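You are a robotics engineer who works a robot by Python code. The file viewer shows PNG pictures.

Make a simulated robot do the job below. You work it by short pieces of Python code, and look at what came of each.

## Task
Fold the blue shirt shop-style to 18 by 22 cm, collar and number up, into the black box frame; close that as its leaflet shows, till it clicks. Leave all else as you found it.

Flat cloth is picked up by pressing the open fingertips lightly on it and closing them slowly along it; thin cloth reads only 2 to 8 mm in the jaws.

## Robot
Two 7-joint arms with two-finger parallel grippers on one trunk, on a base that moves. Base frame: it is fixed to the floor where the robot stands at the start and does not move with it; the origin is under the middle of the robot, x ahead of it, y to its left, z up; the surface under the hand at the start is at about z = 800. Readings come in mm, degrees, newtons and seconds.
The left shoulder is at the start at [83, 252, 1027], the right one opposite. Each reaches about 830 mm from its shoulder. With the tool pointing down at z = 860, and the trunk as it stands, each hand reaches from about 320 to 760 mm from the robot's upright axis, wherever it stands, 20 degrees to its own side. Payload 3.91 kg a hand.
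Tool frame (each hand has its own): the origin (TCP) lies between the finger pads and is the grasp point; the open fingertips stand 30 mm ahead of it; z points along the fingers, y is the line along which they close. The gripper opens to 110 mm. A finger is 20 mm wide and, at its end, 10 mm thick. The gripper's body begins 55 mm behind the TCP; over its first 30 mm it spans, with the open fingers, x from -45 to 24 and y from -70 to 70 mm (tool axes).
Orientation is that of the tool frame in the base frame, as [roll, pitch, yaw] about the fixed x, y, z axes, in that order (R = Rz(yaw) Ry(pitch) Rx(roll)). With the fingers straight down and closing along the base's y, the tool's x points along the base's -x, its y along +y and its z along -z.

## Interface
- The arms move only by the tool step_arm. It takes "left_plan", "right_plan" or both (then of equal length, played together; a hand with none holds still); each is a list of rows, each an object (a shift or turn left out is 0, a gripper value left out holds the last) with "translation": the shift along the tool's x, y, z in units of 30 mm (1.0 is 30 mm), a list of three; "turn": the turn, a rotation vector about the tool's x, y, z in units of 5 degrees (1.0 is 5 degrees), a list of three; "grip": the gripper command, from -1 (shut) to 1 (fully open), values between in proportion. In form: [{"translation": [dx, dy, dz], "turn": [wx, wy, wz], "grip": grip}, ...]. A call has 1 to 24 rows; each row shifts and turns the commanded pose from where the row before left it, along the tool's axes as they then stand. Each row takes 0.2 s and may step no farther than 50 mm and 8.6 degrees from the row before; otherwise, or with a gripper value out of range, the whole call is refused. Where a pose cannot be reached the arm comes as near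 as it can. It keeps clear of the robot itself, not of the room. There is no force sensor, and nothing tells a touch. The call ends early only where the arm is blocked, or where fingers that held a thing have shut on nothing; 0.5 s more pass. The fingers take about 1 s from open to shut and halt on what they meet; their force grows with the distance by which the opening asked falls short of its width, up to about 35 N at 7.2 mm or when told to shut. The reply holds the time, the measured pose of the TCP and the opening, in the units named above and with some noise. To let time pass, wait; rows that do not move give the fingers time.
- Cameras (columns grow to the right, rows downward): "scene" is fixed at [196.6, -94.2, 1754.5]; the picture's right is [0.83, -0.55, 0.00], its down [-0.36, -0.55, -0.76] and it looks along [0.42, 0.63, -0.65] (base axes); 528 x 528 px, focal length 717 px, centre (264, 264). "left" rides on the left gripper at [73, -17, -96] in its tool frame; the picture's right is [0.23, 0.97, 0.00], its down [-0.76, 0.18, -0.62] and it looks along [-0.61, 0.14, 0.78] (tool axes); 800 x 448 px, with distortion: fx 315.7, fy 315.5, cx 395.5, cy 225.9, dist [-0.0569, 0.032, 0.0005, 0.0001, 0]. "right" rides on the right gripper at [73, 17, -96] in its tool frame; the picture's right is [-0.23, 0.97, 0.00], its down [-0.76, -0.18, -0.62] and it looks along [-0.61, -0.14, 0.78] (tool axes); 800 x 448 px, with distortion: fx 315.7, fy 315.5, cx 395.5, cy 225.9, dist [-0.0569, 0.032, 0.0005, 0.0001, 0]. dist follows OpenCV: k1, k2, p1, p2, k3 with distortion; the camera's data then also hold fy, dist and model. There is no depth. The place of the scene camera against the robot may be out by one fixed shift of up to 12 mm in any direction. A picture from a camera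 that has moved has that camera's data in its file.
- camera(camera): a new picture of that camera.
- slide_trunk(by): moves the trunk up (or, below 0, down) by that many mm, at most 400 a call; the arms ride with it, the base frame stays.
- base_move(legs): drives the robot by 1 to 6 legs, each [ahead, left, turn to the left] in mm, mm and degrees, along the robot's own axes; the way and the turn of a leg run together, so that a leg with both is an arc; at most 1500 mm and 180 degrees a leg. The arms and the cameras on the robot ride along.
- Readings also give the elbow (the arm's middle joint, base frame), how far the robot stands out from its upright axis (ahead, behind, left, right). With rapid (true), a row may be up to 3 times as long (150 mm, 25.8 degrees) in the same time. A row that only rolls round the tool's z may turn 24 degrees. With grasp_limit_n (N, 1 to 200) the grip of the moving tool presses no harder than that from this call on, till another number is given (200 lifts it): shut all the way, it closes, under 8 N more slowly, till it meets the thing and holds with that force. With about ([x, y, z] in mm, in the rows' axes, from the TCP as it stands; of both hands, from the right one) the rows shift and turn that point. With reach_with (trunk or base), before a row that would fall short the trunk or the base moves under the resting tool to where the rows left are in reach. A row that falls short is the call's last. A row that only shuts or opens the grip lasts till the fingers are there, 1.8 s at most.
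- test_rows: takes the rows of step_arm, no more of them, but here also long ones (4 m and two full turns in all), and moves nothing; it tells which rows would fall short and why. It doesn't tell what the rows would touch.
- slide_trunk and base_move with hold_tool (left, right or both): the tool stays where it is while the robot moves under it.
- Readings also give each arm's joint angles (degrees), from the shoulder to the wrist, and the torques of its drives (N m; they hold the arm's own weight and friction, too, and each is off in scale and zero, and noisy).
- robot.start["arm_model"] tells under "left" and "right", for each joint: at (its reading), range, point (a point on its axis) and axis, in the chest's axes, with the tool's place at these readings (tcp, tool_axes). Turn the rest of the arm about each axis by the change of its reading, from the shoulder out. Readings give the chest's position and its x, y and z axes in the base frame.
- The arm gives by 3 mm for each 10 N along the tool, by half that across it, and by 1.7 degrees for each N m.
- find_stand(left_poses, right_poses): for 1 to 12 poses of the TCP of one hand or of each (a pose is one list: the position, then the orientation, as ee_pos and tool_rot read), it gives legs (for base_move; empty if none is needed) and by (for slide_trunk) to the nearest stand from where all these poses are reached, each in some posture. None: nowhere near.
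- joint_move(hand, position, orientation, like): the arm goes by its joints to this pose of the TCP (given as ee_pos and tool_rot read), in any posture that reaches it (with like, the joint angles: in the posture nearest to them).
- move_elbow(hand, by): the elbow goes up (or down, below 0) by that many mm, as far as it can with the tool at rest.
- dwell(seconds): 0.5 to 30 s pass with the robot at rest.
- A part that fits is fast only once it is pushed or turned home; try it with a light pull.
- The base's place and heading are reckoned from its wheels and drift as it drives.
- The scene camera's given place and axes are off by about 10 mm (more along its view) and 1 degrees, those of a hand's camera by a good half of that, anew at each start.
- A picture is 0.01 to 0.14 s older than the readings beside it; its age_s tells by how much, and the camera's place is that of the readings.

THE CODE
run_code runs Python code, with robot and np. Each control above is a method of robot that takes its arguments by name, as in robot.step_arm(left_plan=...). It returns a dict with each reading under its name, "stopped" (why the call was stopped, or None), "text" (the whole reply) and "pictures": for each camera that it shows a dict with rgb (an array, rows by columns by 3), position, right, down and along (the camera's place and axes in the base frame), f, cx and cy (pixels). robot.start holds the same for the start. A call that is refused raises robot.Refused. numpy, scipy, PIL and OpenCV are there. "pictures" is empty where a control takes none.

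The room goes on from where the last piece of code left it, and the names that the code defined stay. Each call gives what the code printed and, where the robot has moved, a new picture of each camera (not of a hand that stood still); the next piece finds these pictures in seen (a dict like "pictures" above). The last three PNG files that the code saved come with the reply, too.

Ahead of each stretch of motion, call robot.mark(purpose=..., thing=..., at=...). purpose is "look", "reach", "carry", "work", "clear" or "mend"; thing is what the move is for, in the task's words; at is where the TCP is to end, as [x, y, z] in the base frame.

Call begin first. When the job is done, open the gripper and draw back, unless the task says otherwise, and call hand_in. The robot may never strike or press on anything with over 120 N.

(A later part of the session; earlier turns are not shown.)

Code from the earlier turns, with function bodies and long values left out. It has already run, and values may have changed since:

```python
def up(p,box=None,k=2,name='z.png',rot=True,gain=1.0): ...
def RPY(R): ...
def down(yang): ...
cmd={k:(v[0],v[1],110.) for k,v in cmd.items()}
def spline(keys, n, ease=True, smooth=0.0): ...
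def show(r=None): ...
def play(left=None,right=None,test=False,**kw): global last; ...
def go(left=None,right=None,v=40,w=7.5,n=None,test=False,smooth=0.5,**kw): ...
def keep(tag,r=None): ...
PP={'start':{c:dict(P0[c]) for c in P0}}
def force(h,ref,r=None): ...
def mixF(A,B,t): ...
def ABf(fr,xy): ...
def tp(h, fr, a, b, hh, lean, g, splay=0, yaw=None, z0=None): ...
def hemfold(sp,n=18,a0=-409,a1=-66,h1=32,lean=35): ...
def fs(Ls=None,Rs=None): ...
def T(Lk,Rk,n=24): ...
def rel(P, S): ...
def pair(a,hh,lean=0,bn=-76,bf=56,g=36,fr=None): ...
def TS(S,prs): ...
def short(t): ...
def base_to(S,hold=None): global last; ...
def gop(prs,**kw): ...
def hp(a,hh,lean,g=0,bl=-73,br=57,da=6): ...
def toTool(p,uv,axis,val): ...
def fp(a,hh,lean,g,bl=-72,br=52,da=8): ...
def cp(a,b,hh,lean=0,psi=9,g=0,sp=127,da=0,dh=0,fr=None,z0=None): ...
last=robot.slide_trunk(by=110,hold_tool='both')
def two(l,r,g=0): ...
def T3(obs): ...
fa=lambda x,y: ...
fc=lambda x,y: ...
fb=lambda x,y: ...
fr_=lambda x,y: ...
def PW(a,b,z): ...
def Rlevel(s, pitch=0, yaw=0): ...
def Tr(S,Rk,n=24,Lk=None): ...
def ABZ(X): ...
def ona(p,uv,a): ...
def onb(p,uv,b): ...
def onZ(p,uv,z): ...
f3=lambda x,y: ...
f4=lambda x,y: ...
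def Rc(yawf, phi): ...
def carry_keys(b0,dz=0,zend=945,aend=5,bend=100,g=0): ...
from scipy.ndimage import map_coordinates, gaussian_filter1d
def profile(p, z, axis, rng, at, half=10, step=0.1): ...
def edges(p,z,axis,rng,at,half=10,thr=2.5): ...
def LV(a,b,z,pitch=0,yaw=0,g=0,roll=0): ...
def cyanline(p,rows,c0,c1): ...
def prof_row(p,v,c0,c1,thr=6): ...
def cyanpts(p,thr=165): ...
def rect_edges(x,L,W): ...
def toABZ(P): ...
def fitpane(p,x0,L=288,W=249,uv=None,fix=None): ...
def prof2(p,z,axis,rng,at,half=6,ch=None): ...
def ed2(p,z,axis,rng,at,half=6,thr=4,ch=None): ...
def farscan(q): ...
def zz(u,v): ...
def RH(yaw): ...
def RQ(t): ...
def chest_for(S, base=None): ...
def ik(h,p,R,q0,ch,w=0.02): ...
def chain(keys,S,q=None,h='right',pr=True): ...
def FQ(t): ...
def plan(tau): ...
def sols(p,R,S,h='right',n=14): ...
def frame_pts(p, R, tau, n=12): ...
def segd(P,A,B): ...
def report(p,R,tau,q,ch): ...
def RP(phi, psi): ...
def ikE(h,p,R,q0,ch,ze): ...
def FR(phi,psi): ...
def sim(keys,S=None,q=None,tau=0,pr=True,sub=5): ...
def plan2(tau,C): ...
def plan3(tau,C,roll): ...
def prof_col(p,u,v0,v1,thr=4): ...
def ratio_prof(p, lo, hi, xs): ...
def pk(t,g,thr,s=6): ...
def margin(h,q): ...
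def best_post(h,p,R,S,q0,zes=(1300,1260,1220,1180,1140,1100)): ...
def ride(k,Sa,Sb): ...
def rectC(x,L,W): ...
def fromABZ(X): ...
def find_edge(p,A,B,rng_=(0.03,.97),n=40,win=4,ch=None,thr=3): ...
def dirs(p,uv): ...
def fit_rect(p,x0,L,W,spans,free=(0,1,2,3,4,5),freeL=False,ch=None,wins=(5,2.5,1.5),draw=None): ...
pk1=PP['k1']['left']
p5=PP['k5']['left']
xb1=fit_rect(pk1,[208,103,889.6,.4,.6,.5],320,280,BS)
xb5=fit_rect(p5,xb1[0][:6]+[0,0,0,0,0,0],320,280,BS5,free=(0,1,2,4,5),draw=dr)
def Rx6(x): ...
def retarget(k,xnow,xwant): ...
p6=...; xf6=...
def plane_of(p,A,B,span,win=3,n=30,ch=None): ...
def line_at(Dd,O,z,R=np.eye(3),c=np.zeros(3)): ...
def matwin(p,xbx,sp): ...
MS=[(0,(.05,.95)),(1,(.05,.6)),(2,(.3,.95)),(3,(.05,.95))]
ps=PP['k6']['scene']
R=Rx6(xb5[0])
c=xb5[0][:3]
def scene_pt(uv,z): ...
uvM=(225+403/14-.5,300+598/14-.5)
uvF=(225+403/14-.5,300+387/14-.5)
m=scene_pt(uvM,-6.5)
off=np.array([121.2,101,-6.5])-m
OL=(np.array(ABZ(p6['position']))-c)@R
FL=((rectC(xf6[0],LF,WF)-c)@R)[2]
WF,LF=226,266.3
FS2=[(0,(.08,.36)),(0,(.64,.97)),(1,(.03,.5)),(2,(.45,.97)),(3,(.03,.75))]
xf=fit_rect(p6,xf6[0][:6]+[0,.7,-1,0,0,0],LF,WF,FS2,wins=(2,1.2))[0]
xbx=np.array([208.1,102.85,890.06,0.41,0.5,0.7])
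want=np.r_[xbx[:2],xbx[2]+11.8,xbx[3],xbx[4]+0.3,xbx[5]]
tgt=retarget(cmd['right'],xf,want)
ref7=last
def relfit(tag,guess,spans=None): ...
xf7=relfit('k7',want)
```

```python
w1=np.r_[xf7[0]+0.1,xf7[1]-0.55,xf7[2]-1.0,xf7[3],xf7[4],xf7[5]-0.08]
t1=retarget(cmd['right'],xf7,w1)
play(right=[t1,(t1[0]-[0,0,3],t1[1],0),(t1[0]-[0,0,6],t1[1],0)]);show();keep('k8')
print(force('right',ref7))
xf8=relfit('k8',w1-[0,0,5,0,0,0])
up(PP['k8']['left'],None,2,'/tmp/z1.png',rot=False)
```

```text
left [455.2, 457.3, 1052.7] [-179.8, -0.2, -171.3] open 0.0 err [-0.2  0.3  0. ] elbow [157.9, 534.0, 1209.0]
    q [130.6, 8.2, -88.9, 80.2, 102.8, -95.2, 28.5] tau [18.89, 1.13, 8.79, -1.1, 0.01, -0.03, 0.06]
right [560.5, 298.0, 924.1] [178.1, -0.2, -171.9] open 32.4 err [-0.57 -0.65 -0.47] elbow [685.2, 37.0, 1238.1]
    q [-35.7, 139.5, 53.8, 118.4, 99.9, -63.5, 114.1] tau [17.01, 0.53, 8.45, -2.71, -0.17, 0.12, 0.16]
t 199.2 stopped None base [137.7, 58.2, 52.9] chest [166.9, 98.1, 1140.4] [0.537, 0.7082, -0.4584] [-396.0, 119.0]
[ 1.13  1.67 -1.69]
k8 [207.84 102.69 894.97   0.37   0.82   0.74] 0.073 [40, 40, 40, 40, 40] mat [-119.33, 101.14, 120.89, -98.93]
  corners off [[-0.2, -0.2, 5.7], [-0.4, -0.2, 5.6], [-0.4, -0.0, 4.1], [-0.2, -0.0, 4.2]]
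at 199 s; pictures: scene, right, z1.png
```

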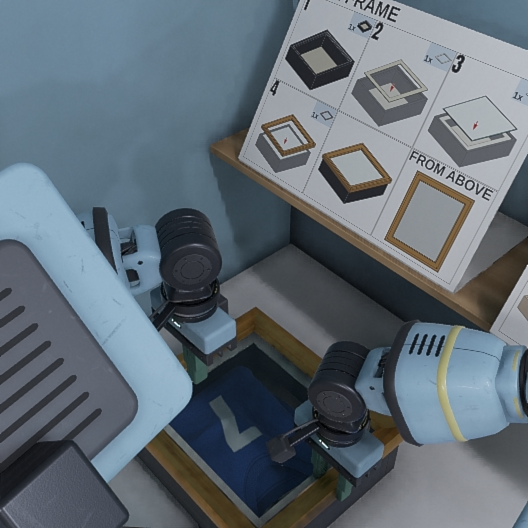

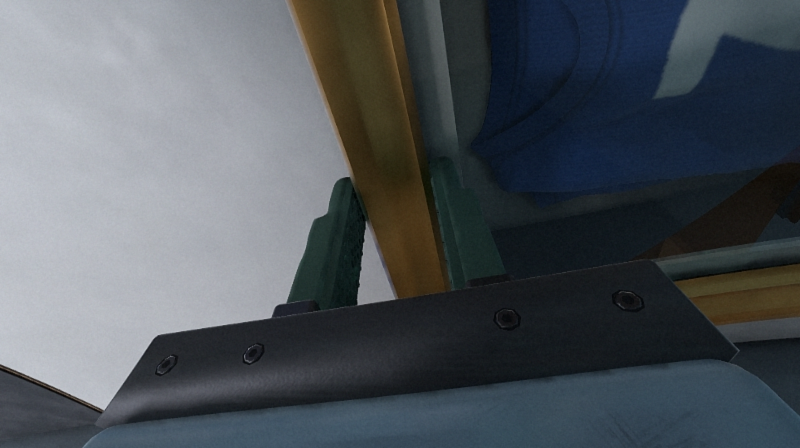

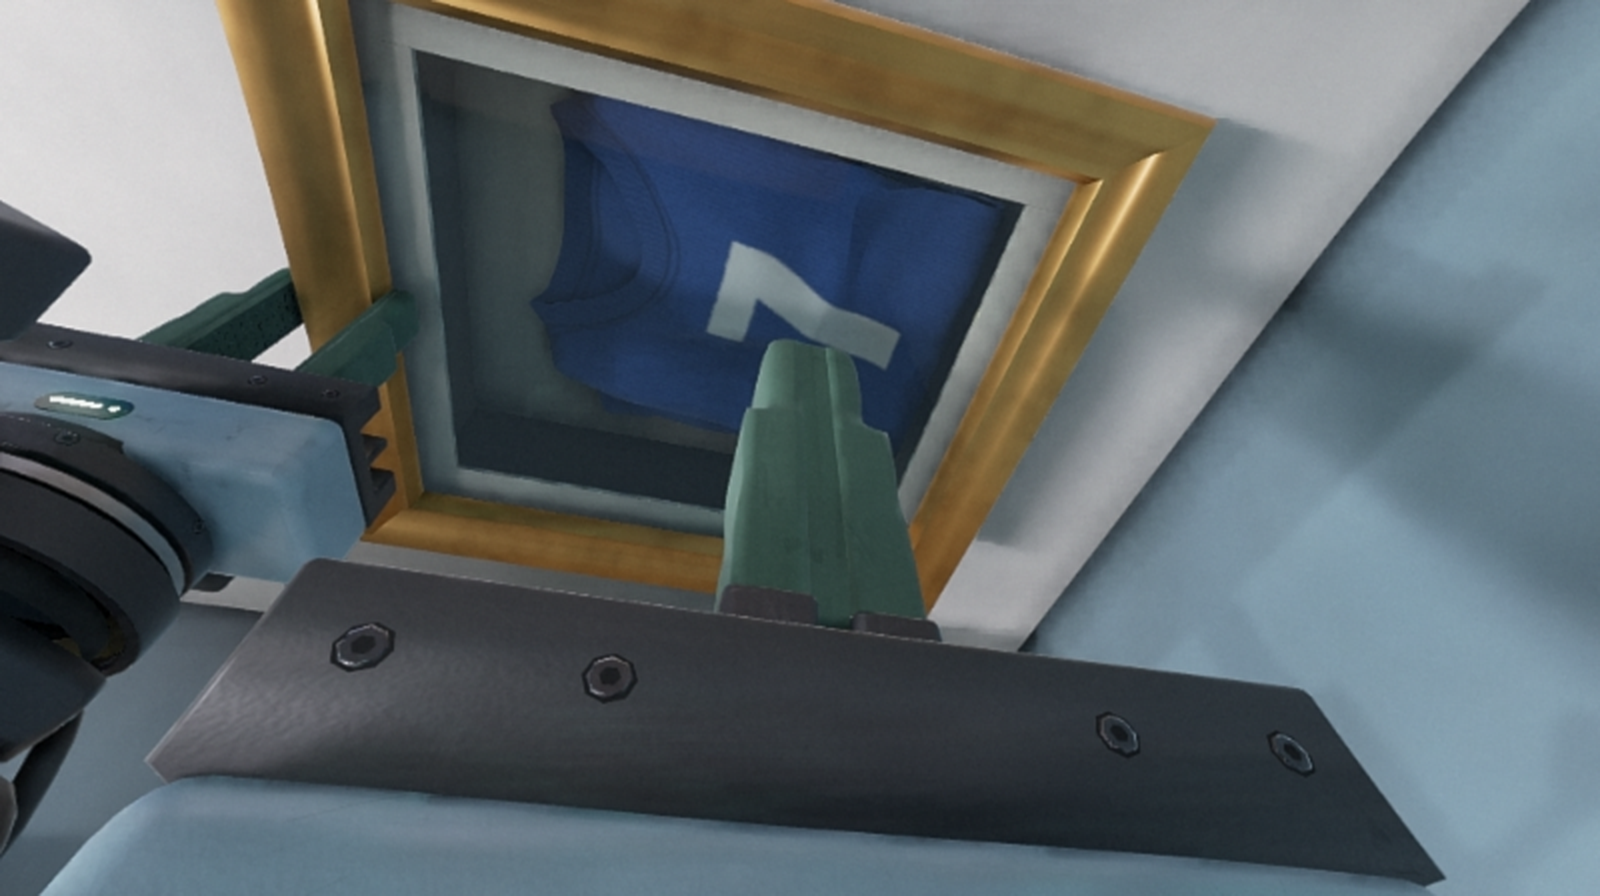

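```python
t2=(cmd['right'][0]-[0,0,3],cmd['right'][1],0)
play(right=[t2]);show();keep('k9')
print(force('right',ref7))
xf9=relfit('k9',xf8[:6]-[0,0,2.5,0,0,0])
```

```text
left [455.2, 457.1, 1052.8] [-179.8, -0.2, -171.3] open 0.0 err [-0.2  0.1  0.1] elbow [157.9, 534.0, 1209.0]
    q [130.6, 8.2, -88.9, 80.2, 102.8, -95.2, 28.5] tau [18.61, 1.1, 8.8, -1.19, 0.01, -0.05, 0.04]
right [560.9, 297.9, 922.2] [177.7, -0.2, -171.8] open 32.4 err [-0.17 -0.75  0.63] elbow [686.1, 37.0, 1236.0]
    q [-35.9, 139.3, 53.6, 118.6, 99.4, -63.0, 114.1] tau [16.24, 0.19, 7.78, -3.22, -0.07, 0.04, 0.14]
t 199.8 stopped None base [137.7, 58.2, 52.9] chest [166.9, 98.0, 1140.4] [0.5371, 0.7082, -0.4583] [-396.0, 119.0]
[-0.23  1.28  0.65]
k9 [208.05 102.74 894.     0.37   0.46   0.63] 0.054 [40, 40, 40, 40, 40] mat [-119.16, 101.15, 121.0, -98.89]
  corners off [[-0.2, 0.1, 3.9], [0.1, 0.1, 3.8], [0.1, -0.2, 4.0], [-0.2, -0.2, 4.1]]
at 200 s; pictures: scene
```

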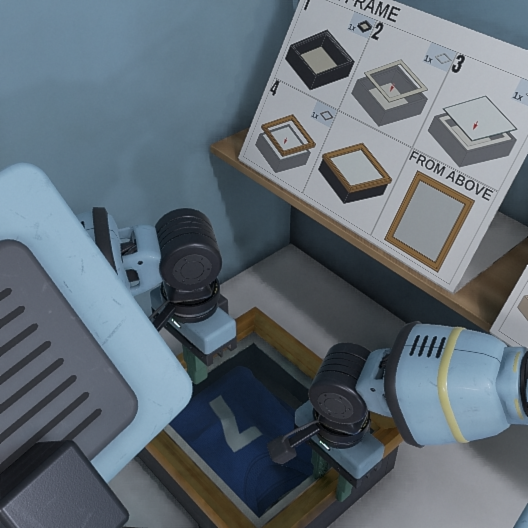

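```python
DR=down(98.3);aR,bR=61.0,101.6;aL,bL=357.0,104.5
robot.mark(purpose="work",thing="gilt front of the frame",at=[float(x) for x in PW(aR,bR,920)])
c0=cmd['right']
Rr=[(c0[0]+[0,0,0.6],c0[1],42),(c0[0]+[0,0,2],c0[1],42),(PW(aR,bR,936),DR,42),(PW(aR,bR,949),DR,40),(PW(aR,bR,950),DR,20),(PW(aR,bR,949),DR,0),(PW(aR,bR,947),DR,0)]
Lr=spline([cmd['left'],(PW(340,92,985),DR,0),(PW(aL,bL,947),DR,0)],7,smooth=0.5)
r=play(left=Lr,right=Rr,test=True)
if 'every row' in r['text']:
    play(left=Lr,right=Rr);show();keep('k10');ref10=last
    up(PP['k10']['left'],None,2,'/tmp/z1.png',rot=False)
    up(PP['k10']['scene'],(100,280,450,528),4,'/tmp/z2.png',rot=False,gain=1.4)
```

```text
every row is in reach
left [517.0, 590.8, 947.3] [180.0, 0.1, -171.8] open 0.0 err [-0.37 -0.15  0.3 ] elbow [226.1, 487.0, 1138.0]
    q [118.8, -6.0, -93.1, 32.8, 93.5, -89.4, -6.0] tau [22.14, 0.27, 5.19, -0.01, -0.08, 0.03, 0.06]
right [560.2, 297.9, 947.0] [-179.9, 0.0, -171.8] open 0.0 err [-0.61 -0.24  0.  ] elbow [684.1, 35.9, 1242.0]
    q [-35.1, 139.3, 57.3, 117.4, 103.0, -68.9, 112.9] tau [15.43, 1.13, 7.19, -2.97, -0.05, -0.23, 0.04]
t 201.6 stopped None base [137.7, 58.2, 52.9] chest [166.8, 98.0, 1140.3] [0.5371, 0.7082, -0.4583] [-396.0, 119.0]
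at 202 s; pictures: scene, right, left, z1.png, z2.png
```

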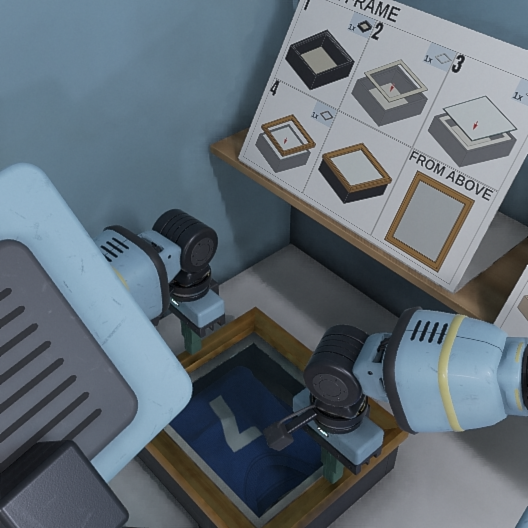

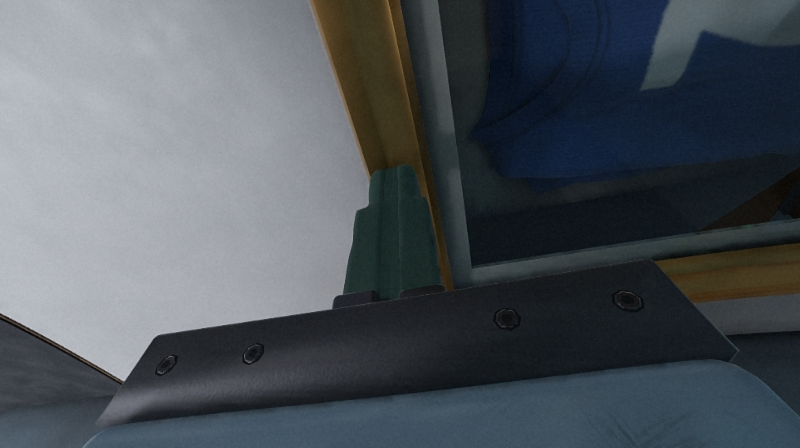

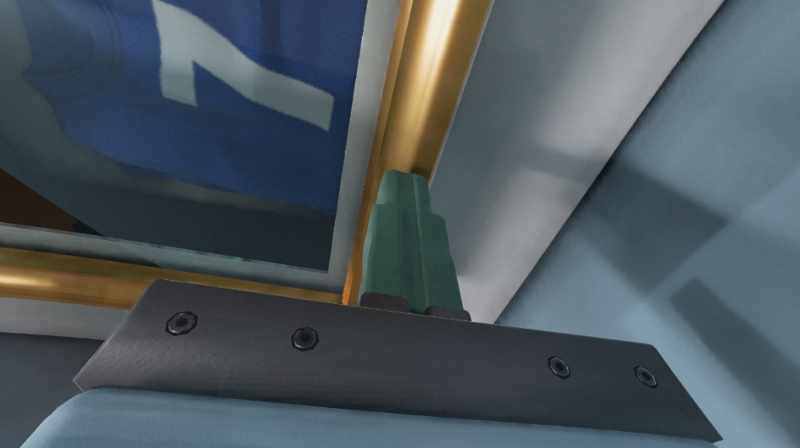

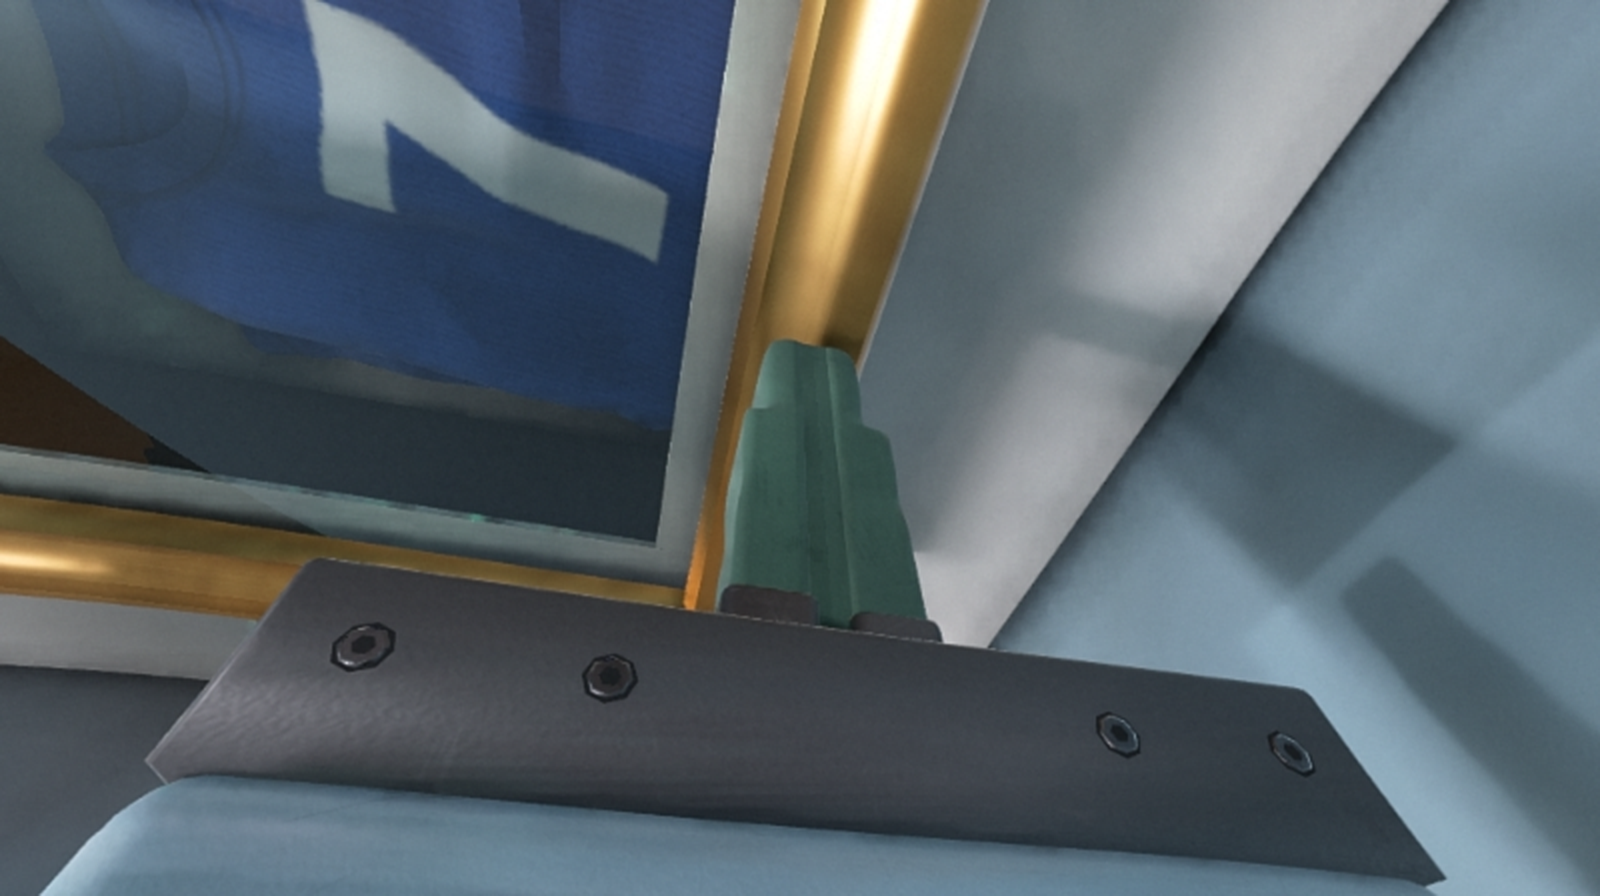

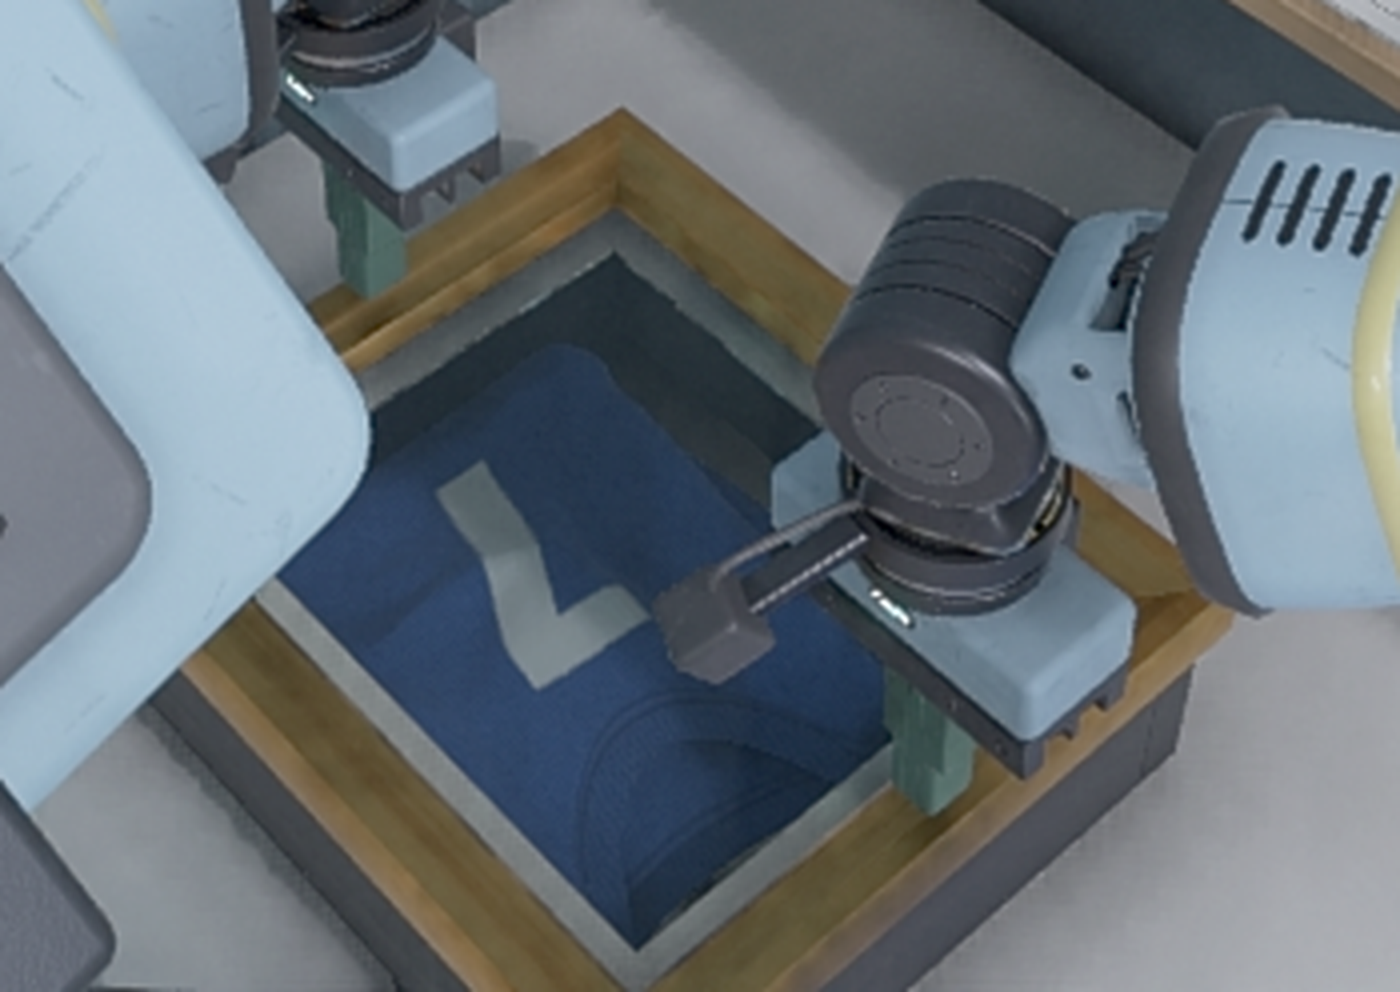

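```python
def scene_edges(p,pr=False):
    E={'farside_far':((263,313),(300,343)),'farend':((222,327),(250,310)),'farside_near':((376,408),(390,419)),'nearside_far':((150,449),(175,476)),'nearside_near':((195,497),(220,523)),'nearend':((330,527),(345,514))}
    im=p['rgb'].astype(float);out={}
    for k,(A,B) in E.items():
        A=np.array(A,float);B=np.array(B,float);d=(B-A)/np.linalg.norm(B-A);nn=np.array([-d[1],d[0]]);nn*=np.sign(nn[1]);s=np.arange(-9,9.01,.05);G=0
        for t in np.linspace(0,1,40):
            q=A+(B-A)*t+s[:,None]*nn;G=G+map_coordinates(im[...,0]-im[...,2],[q[:,1],q[:,0]],order=1,mode='nearest')/40
        dg=np.abs(gaussian_filter1d(G,10,order=1));out[k]=round(float(s[dg.argmax()]),2)
    return out
def press(zs,tag):
    r=play(left=[(PW(aL,bL,z),DR,0) for z in zs],right=[(PW(aR,bR,z),DR,0) for z in zs]);keep(tag)
    print('cmd',zs[-1],'z',last['left_ee_pos'][2],last['right_ee_pos'][2],'F',force('left',ref10),force('right',ref10),last['stopped'],last['chest position'])
    print(scene_edges(PP[tag]['scene']))
print(scene_edges(PP['k9']['scene']));print(scene_edges(PP['k10']['scene']))
press([942,938,934,930,926],'k11');show()
```

```text
{'farside_far': -0.6, 'farend': -0.25, 'farside_near': 2.55, 'nearside_far': 2.7, 'nearside_near': 4.1, 'nearend': -3.1}
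{'farside_far': -0.55, 'farend': -0.25, 'farside_near': -4.3, 'nearside_far': 2.65, 'nearside_near': 4.1, 'nearend': -2.95}
cmd 926 z 936.6 936.5 F [ 0.24  1.93 19.07] [ 3.39 -4.54 23.85] None [165.3, 95.9, 1140.8]
{'farside_far': 0.0, 'farend': 0.3, 'farside_near': -3.55, 'nearside_far': 3.2, 'nearside_near': 4.75, 'nearend': -2.95}
left [516.8, 590.3, 936.6] [179.5, 0.5, -171.7] open 0.0 err [-0.57 -0.65 10.6 ] elbow [225.9, 487.0, 1132.2]
    q [117.5, -5.9, -93.1, 32.9, 92.4, -88.1, -5.8] tau [10.4, -0.73, 2.78, 0.43, 0.29, -0.29, 0.07]
right [560.1, 298.2, 936.5] [179.8, 0.2, -171.8] open 0.0 err [-0.71  0.06 10.5 ] elbow [684.8, 40.0, 1238.2]
    q [-36.2, 139.8, 56.3, 117.1, 101.6, -67.4, 113.3] tau [6.48, 2.86, 2.12, -1.3, 0.08, 0.86, 0.19]
t 202.8 stopped None base [137.8, 58.2, 52.9] chest [165.3, 95.9, 1140.8] [0.5381, 0.7092, -0.4555] [-396.0, 119.0]
at 203 s; pictures: scene, right, left
```

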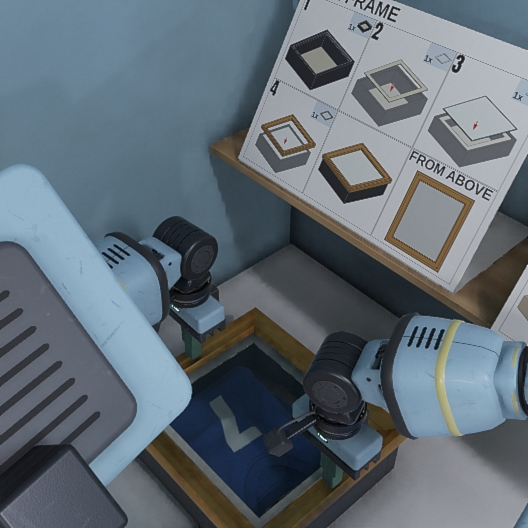

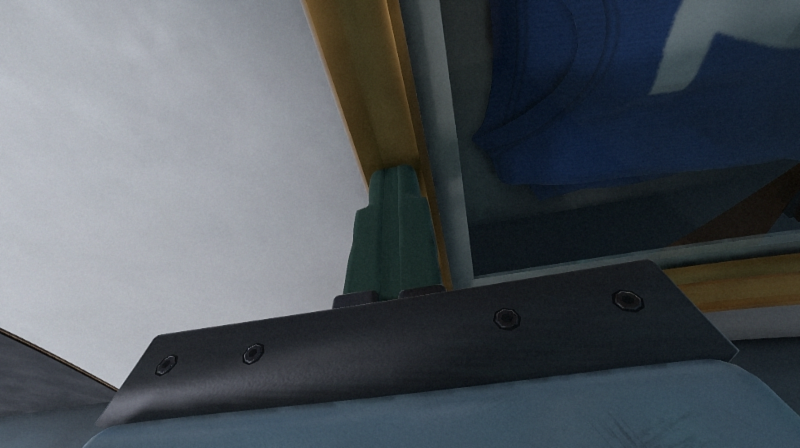

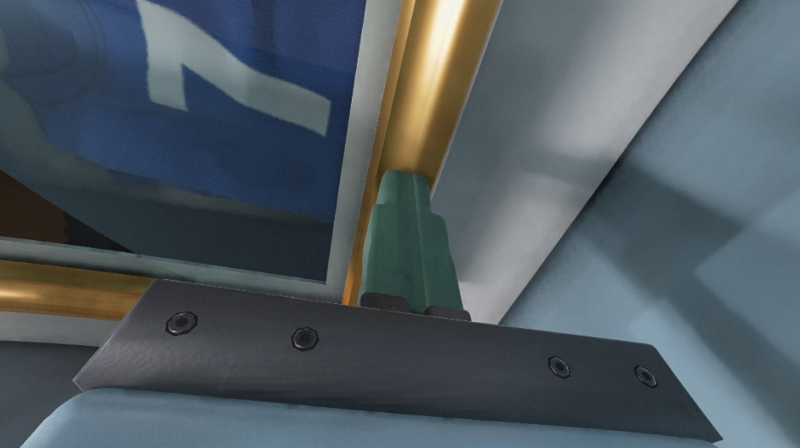

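```python
press([923,920,917],'k12');show()
for t in ('k8','k7','k6'): print(t,scene_edges(PP[t]['scene']))
```

```text
cmd 917 z 936.5 936.4 F [ 1.05  3.12 36.24] [ 4.15 -5.45 42.95] None [163.7, 94.3, 1140.8]
{'farside_far': 0.05, 'farend': 0.35, 'farside_near': -3.3, 'nearside_far': 3.2, 'nearside_near': 4.75, 'nearend': -2.9}
left [516.6, 590.1, 936.5] [179.1, 0.8, -171.7] open 0.0 err [-0.77 -0.85 19.5 ] elbow [227.3, 486.1, 1131.0]
    q [117.3, -6.1, -93.0, 32.6, 91.9, -87.8, -5.9] tau [-0.03, -1.21, -0.11, 0.75, 0.68, -0.59, 0.03]
right [560.0, 298.1, 936.4] [179.6, 0.3, -171.8] open 0.0 err [-0.81 -0.04 19.4 ] elbow [685.0, 40.1, 1236.9]
    q [-36.3, 139.9, 56.2, 116.9, 101.4, -67.2, 113.1] tau [-0.74, 3.7, -3.19, 0.11, 0.23, 1.18, 0.06]
t 203.6 stopped None base [137.8, 58.2, 52.9] chest [163.7, 94.3, 1140.8] [0.5386, 0.7099, -0.4538] [-396.0, 119.0]
k8 {'farside_far': -0.8, 'farend': -0.05, 'farside_near': 1.6, 'nearside_far': 2.45, 'nearside_near': 3.9, 'nearend': -3.15}
k7 {'farside_far': -3.65, 'farend': -2.85, 'farside_near': -4.2, 'nearside_far': 0.35, 'nearside_near': 1.7, 'nearend': -3.35}
k6 {'farside_far': -3.25, 'farend': -3.6, 'farside_near': -4.6, 'nearside_far': 1.05, 'nearside_near': 1.8, 'nearend': -3.3}
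at 204 s; pictures: scene
```

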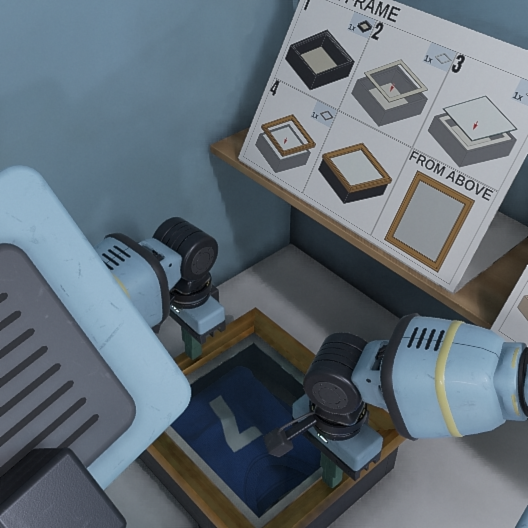

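```python
seq=((924,0),(933,0),(940,0),(943,24),(943,48))
r=play(left=[(PW(aL,bL,z),DR,g) for z,g in seq],right=[(PW(aR,bR,z),DR,g) for z,g in seq]);show();keep('k13')
print(scene_edges(PP['k13']['scene']))
for h,rg in (('left',(325,390)),('right',(30,95))):
    q=PP['k13'][h];print(h,ABZ(q['tcp']),'inner',ed2(q,891,'a',rg,60,thr=4,ch=(1,0,-1)),'outer',ed2(q,900,'a',rg,60,thr=4,ch=(1,0,-1)))
up(PP['k13']['left'],None,2,'/tmp/z1.png',rot=False)
up(PP['k13']['scene'],(100,280,450,528),4,'/tmp/z2.png',rot=False,gain=1.4)
```

```text
left [517.4, 590.9, 942.9] [179.9, 0.0, -171.8] open 48.3 err [ 0.03 -0.05 -0.1 ] elbow [227.0, 486.0, 1134.1]
    q [118.0, -6.1, -91.9, 32.5, 92.0, -89.5, -6.0] tau [21.87, -0.34, 5.34, -0.21, -0.08, 0.0, 0.02]
right [560.1, 298.4, 943.6] [-179.7, 0.0, -171.8] open 47.5 err [-0.71  0.26  0.6 ] elbow [683.1, 37.9, 1243.0]
    q [-34.8, 139.8, 56.4, 117.3, 103.1, -68.2, 112.9] tau [15.54, 0.66, 7.41, -3.22, -0.01, -0.31, 0.14]
t 205.6 stopped None base [137.7, 58.2, 52.9] chest [166.9, 98.0, 1140.3] [0.5371, 0.7082, -0.4583] [-396.0, 119.0]
{'farside_far': 0.0, 'farend': 0.25, 'farside_near': -3.6, 'nearside_far': 3.2, 'nearside_near': 4.75, 'nearend': -2.75}
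left [356.94 104.53 942.9 ] inner [(331.0, 31), (344.0, 45), (348.5, -20), (353.2, 12), (357.9, -26), (361.6, 12), (363.2, -8), (365.2, 34), (367.7, -15), (378.9, -29)] outer [(331.6, 32), (343.7, 46), (348.0, -20), (352.4, 12), (356.9, -24), (360.3, 11), (361.8, -8), (363.6, 31), (366.0, -16), (376.6, -30)]
right [ 61.36 100.94 943.6 ] inner [(43.5, 26), (72.1, 7), (73.8, -12), (78.0, -23)] outer [(45.6, 27), (72.4, 7), (74.1, -12), (78.0, -23)]
at 206 s; pictures: scene, right, left, z1.png, z2.png
```

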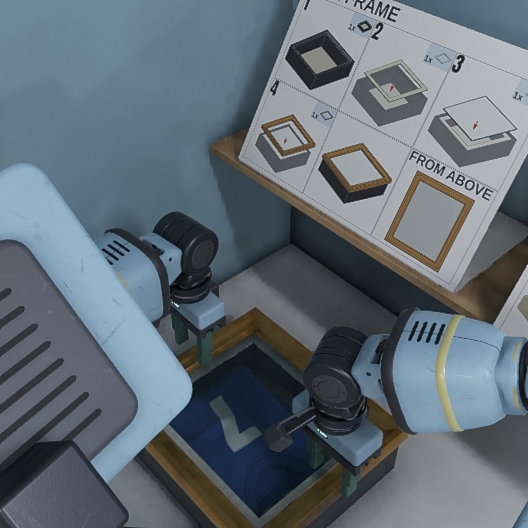

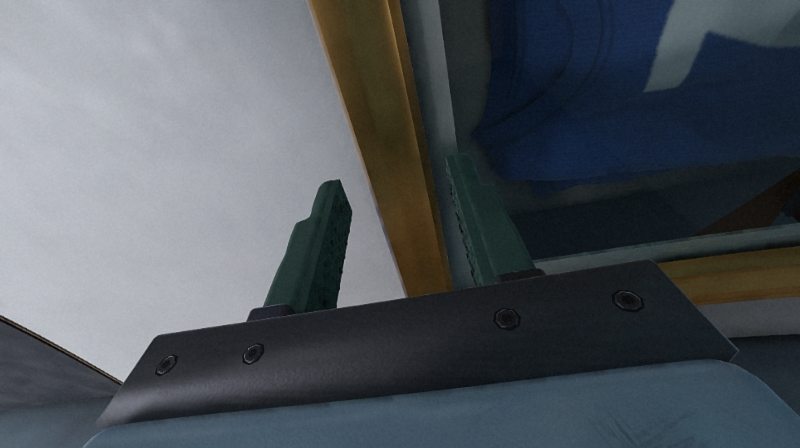

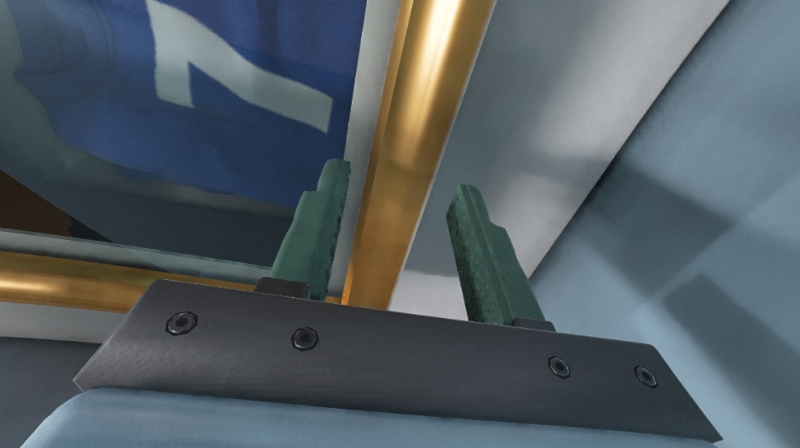

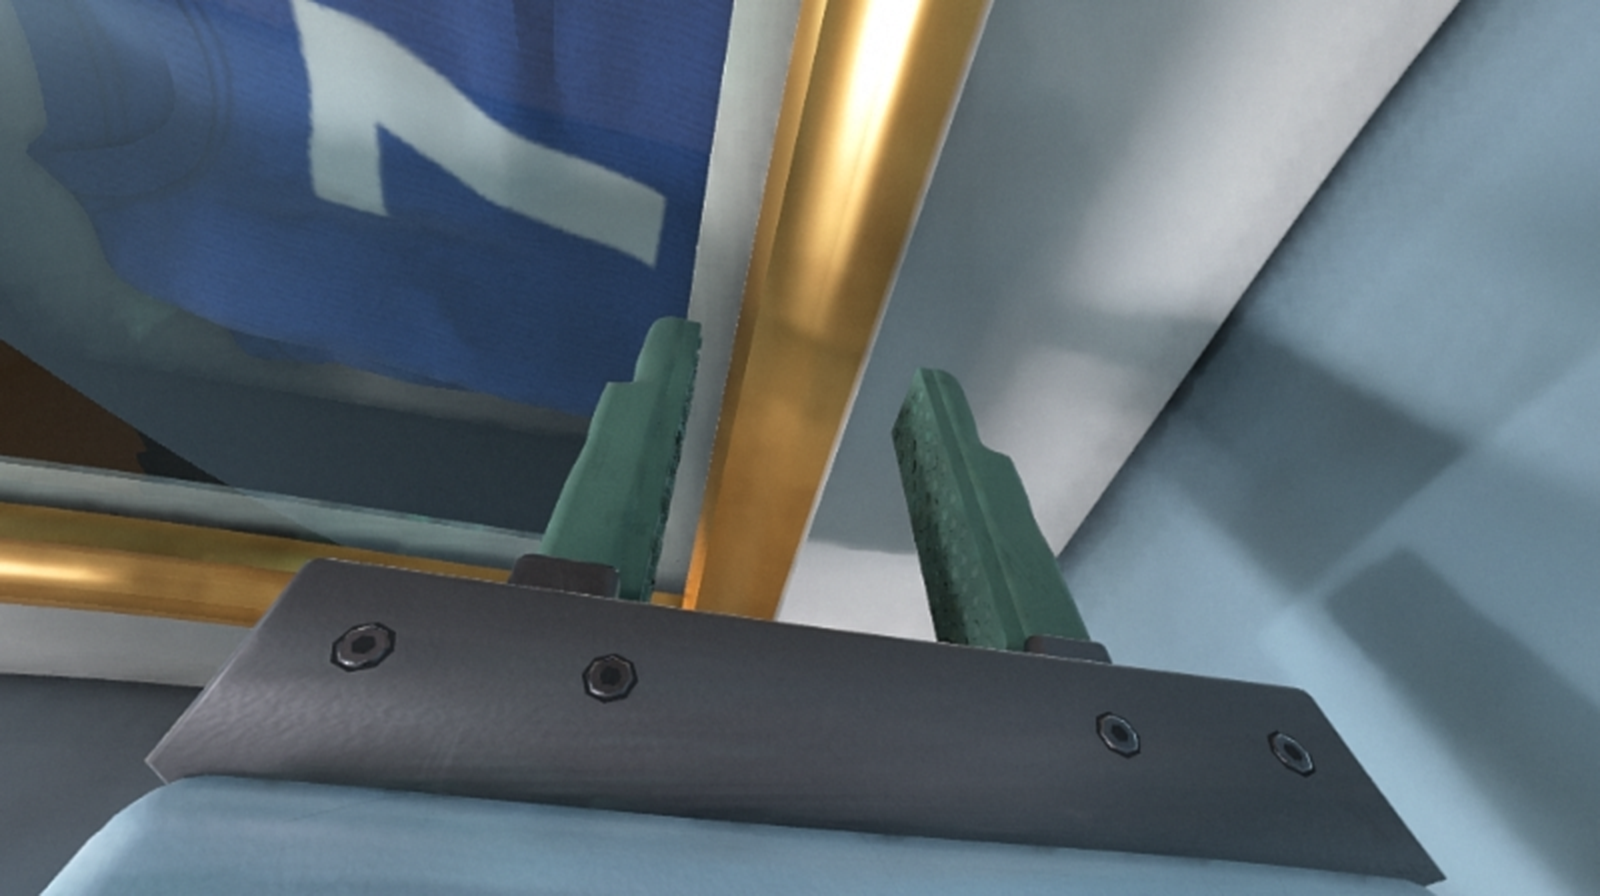

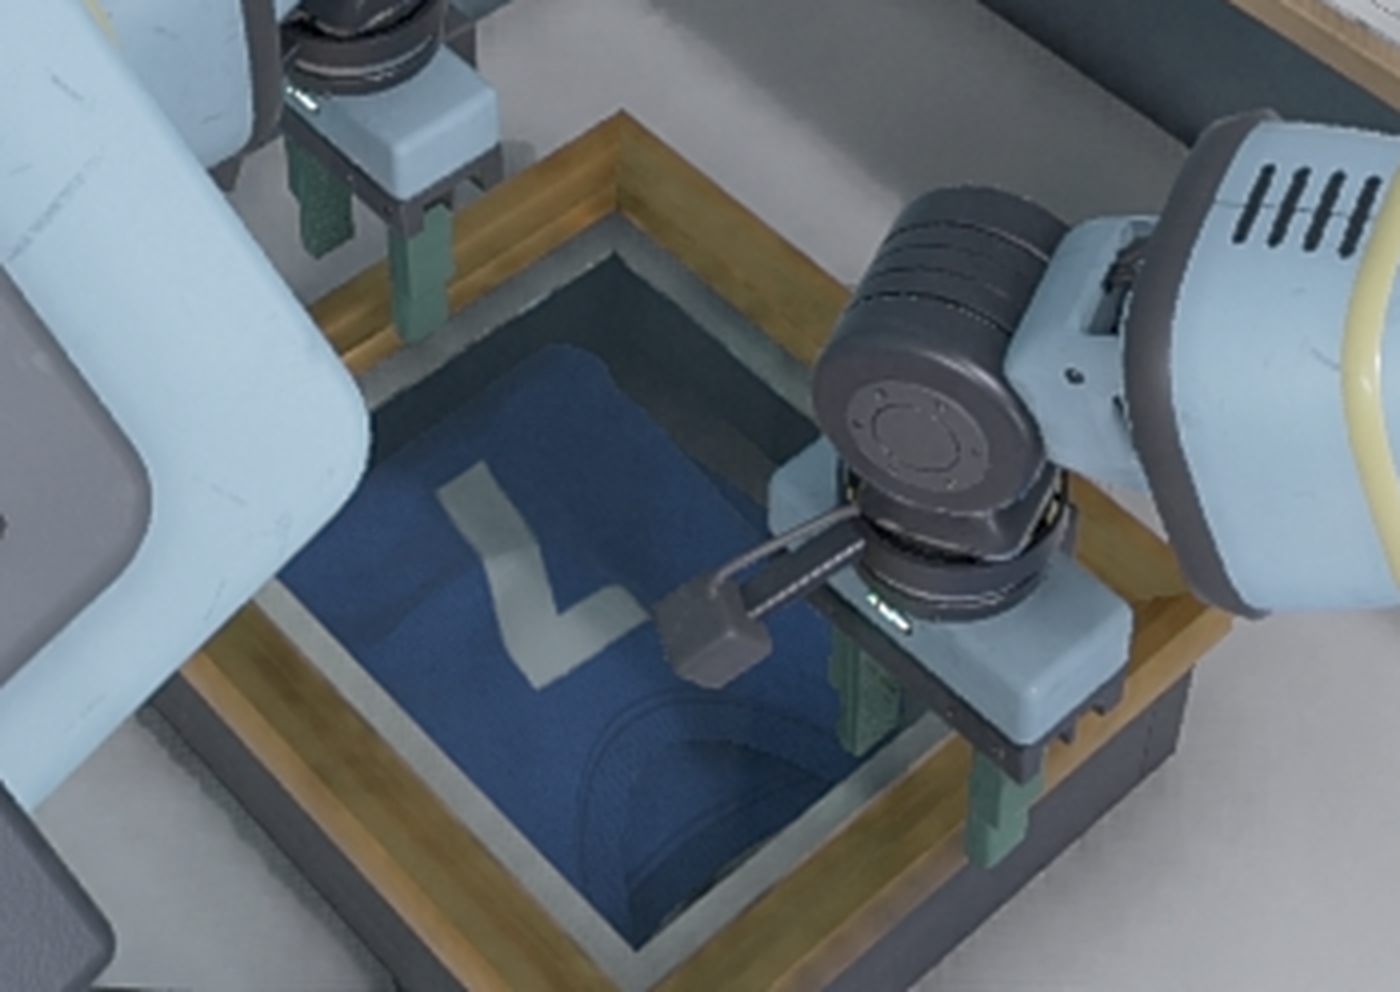

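```python
q=PP['k13']['left'];y1=toTool(q,(350,161),2,30);y2=toTool(q,(459,184),2,30);offL=(y1[1]+y2[1])/2;print(y1,y2,offL)
aL2=360.2-offL;print(aL2)
robot.mark(purpose="work",thing="gilt front of the frame",at=[float(x) for x in PW(aR,bR,930)])
seq=((937,47),(929,44),(925,40),(925,28),(925,0))
r=play(left=[(PW(aL2,bL,z),DR,g) for z,g in seq],right=[(PW(aR+0.3,bR,z),DR,g) for z,g in seq]);show();keep('k14');ref14=last
print(scene_edges(PP['k14']['scene']))
r=play(left=[(PW(aL2,bL,z),DR,0) for z in (927,929,930.5)],right=[(PW(aR+0.3,bR,z),DR,0) for z in (927,929,930.5)]);show();keep('k15')
print(scene_edges(PP['k15']['scene']),force('left',ref14),force('right',ref14))
for t in ('k14','k15'):
    q=PP[t]['left'];print(t,ABZ(q['tcp']),prof_col(q,120,220,330,4))
    q=PP[t]['right'];print(t,ABZ(q['tcp']),prof_col(q,740,220,330,3))
```

```text
[  6.17 -21.95  30.  ] [ 6.05 28.54 30.  ] 3.297050468835831
356.90294953116415
left [517.7, 591.0, 924.7] [179.9, 0.1, -171.8] open 32.4 err [ 0.32  0.14 -0.3 ] elbow [226.9, 485.0, 1128.0]
    q [117.1, -6.3, -95.4, 32.3, 94.4, -86.9, -6.1] tau [23.91, 0.1, 6.02, -0.12, -0.07, -0.12, 0.08]
right [560.4, 298.7, 925.1] [-179.8, 0.0, -171.8] open 32.7 err [-0.36  0.26  0.1 ] elbow [683.9, 44.0, 1236.0]
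    q [-36.7, 140.4, 55.0, 117.2, 100.8, -66.1, 113.7] tau [16.77, 0.41, 7.51, -2.61, -0.19, -0.25, 0.21]
t 207.9 stopped None base [137.7, 58.2, 52.9] chest [166.9, 98.0, 1140.7] [0.5372, 0.7083, -0.4579] [-396.0, 119.0]
{'farside_far': 0.0, 'farend': 0.25, 'farside_near': -0.55, 'nearside_far': 3.15, 'nearside_near': 4.75, 'nearend': -2.75}
left [518.6, 591.2, 928.3] [179.8, 0.1, -171.8] open 32.4 err [ 1.22  0.34 -2.2 ] elbow [226.9, 485.0, 1130.0]
    q [117.5, -6.3, -95.2, 32.4, 94.3, -87.3, -6.0] tau [26.84, 0.49, 7.0, -0.48, -0.03, -0.12, 0.02]
right [561.1, 299.0, 928.3] [-180.0, 0.1, -171.8] open 32.7 err [ 0.34  0.56 -2.2 ] elbow [684.1, 42.0, 1236.9]
    q [-36.2, 140.2, 55.1, 117.3, 101.1, -66.2, 113.6] tau [18.32, -0.06, 8.97, -3.01, 0.13, -0.52, 0.19]
t 208.8 stopped None base [137.7, 58.2, 52.9] chest [167.5, 98.5, 1140.7] [0.537, 0.7081, -0.4586] [-396.0, 119.0]
{'farside_far': -1.7, 'farend': -1.35, 'farside_near': -2.5, 'nearside_far': 1.75, 'nearside_near': 3.3, 'nearend': -3.9} [ 0.18 -0.45 -5.02] [-0.22  0.78 -4.98]
k14 [357.   104.84 924.7 ] [np.float64(245.30910707684146), np.float64(265.816994685385), np.float64(270.253867386998), np.float64(273.1735133010974), np.float64(283.27047378220664), np.float64(288.9231192979082), np.float64(300.70794114199214), np.float64(307.0367819732668), np.float64(309.6193413111552), np.float64(315.65097415908133), np.float64(320.2784520639669), np.float64(327.2943565014656)]
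k14 [ 61.61 101.29 925.1 ] [np.float64(252.1651922092427), np.float64(256.2812739924061), np.float64(263.7390425564275), np.float64(269.4431356393124), np.float64(276.21544643369685), np.float64(295.49420628207815), np.float64(297.6849868418758), np.float64(316.69372588617534), np.float64(323.29603616235363), np.float64(327.32784412188215)]
k15 [357.05 105.76 928.3 ] [np.float64(245.42618214143755), np.float64(265.86848345230516), np.float64(270.060835900612), np.float64(273.1173534724493), np.float64(282.10782573158883), np.float64(288.98403327032173), np.float64(301.04692475584784), np.float64(307.04297290759), np.float64(310.01339682011536), np.float64(315.4611487464526), np.float64(320.24772780971045), np.float64(327.4267549434308)]
k15 [ 61.8  102.02 928.3 ] [np.float64(251.93741713584862), np.float64(256.05400744316506), np.float64(264.3923630821342), np.float64(269.8727363139895), np.float64(276.0146841499828), np.float64(281.0214808177363), np.float64(289.3582010785157), np.float64(294.64752250563777), np.float64(297.72890243618167), np.float64(313.98501598267205), np.float64(316.4554549144585), np.float64(327.2637082362747)]
at 209 s; pictures: scene, right, left
```

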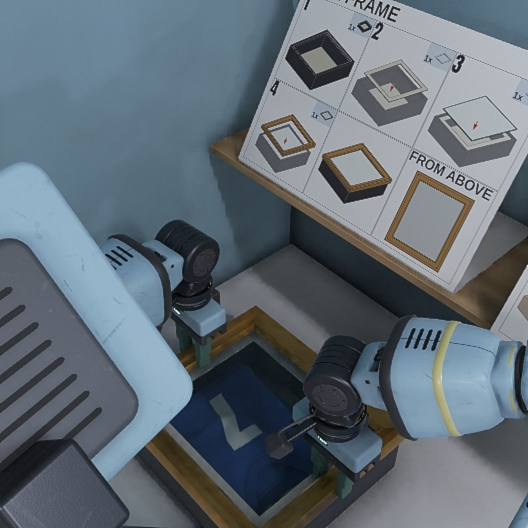

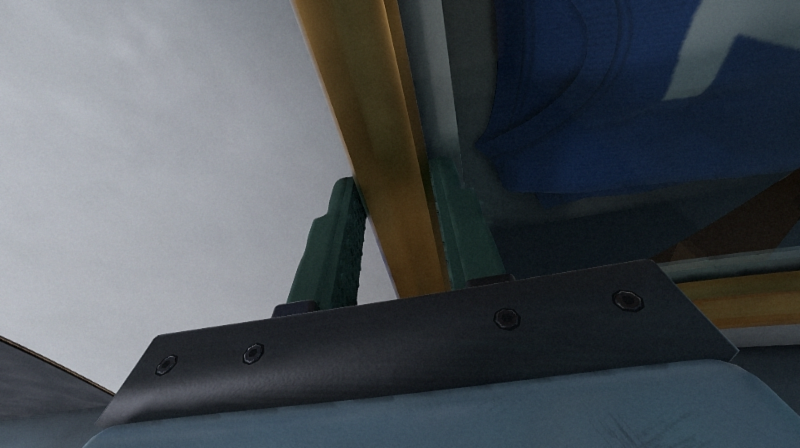

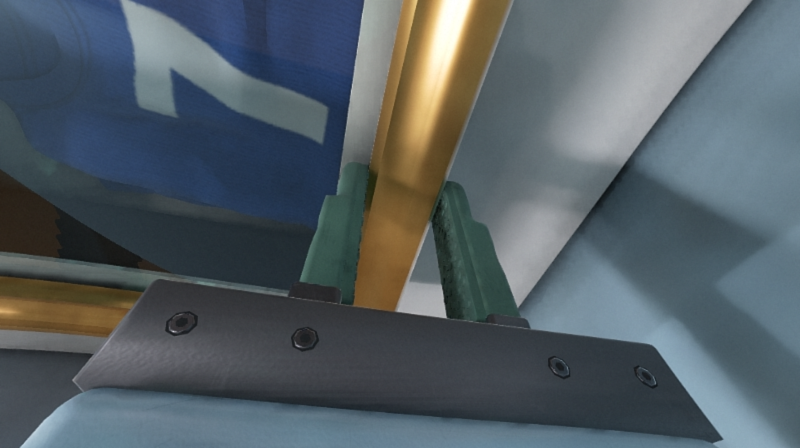

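```python
for t in ('k14','k15'):
    s=PP[t]['scene'];print(t,'box foot',np.round(prof_col(s,360,485,515,3),2),'mat corner',np.round(prof_col(s,262,342,360,3),2))
Lk=[(PW(aL2,bL,955),DR,62),(PW(340,75,1010),DR,100),(PW(300,10,1062),DR,110)]
Rk=[(PW(aR,bR,955),DR,62),(PW(35,95,1005),DR,100),(PW(-45,70,1050),DR,110)]
r=go(left=Lk,right=Rk,v=35,test=True)
if 'every row' in r['text']:
    seq=((928,0),(926,0),(924.7,0),(924.7,46))
    play(left=[(PW(aL2,bL,z),DR,g) for z,g in seq],right=[(PW(aR+0.3,bR,z),DR,g) for z,g in seq])
    robot.mark(purpose="clear",thing="black box frame",at=[float(x) for x in PW(-45,70,1050)])
    go(left=Lk,right=Rk,v=35);show();keep('k16')
    print(scene_edges(PP['k16']['scene']))
    up(PP['k16']['left'],None,2,'/tmp/z1.png',rot=False)
    up(PP['k16']['scene'],(100,280,450,528),4,'/tmp/z2.png',rot=False,gain=1.4)
    up(PP['k16']['right'],None,2,'/tmp/z3.png',rot=False,gain=1.2)
```

```text
k14 box foot [497.48 505.69] mat corner [343.68 350.13]
k15 box foot [496.03 501.1  503.2 ] mat corner [347.84]
every row is in reach
left [432.7, 520.3, 1062.7] [179.8, 0.1, -171.6] open 109.4 err [-0.25  0.43  0.7 ] elbow [128.9, 552.0, 1207.1]
    q [130.3, 14.2, -88.2, 77.7, 101.2, -97.5, 20.1] tau [18.93, 0.02, 8.71, -1.28, 0.1, -0.13, 0.02]
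right [545.9, 188.3, 1049.5] [179.7, 0.1, -171.6] open 109.9 err [-0.28 -0.2  -0.5 ] elbow [681.0, -89.0, 1265.0]
    q [-15.6, 121.4, 60.2, 134.8, 114.6, -82.7, 112.8] tau [11.24, 4.42, 6.7, -4.77, 0.09, -0.45, 0.07]
t 212.1 stopped None base [137.7, 58.2, 52.9] chest [166.8, 97.8, 1140.9] [0.5373, 0.7084, -0.4577] [-396.0, 119.0]
{'farside_far': -0.05, 'farend': 0.1, 'farside_near': 3.85, 'nearside_far': 2.9, 'nearside_near': 4.25, 'nearend': -3.15}
at 212 s; pictures: scene, right, left, z1.png, z2.png, z3.png
```

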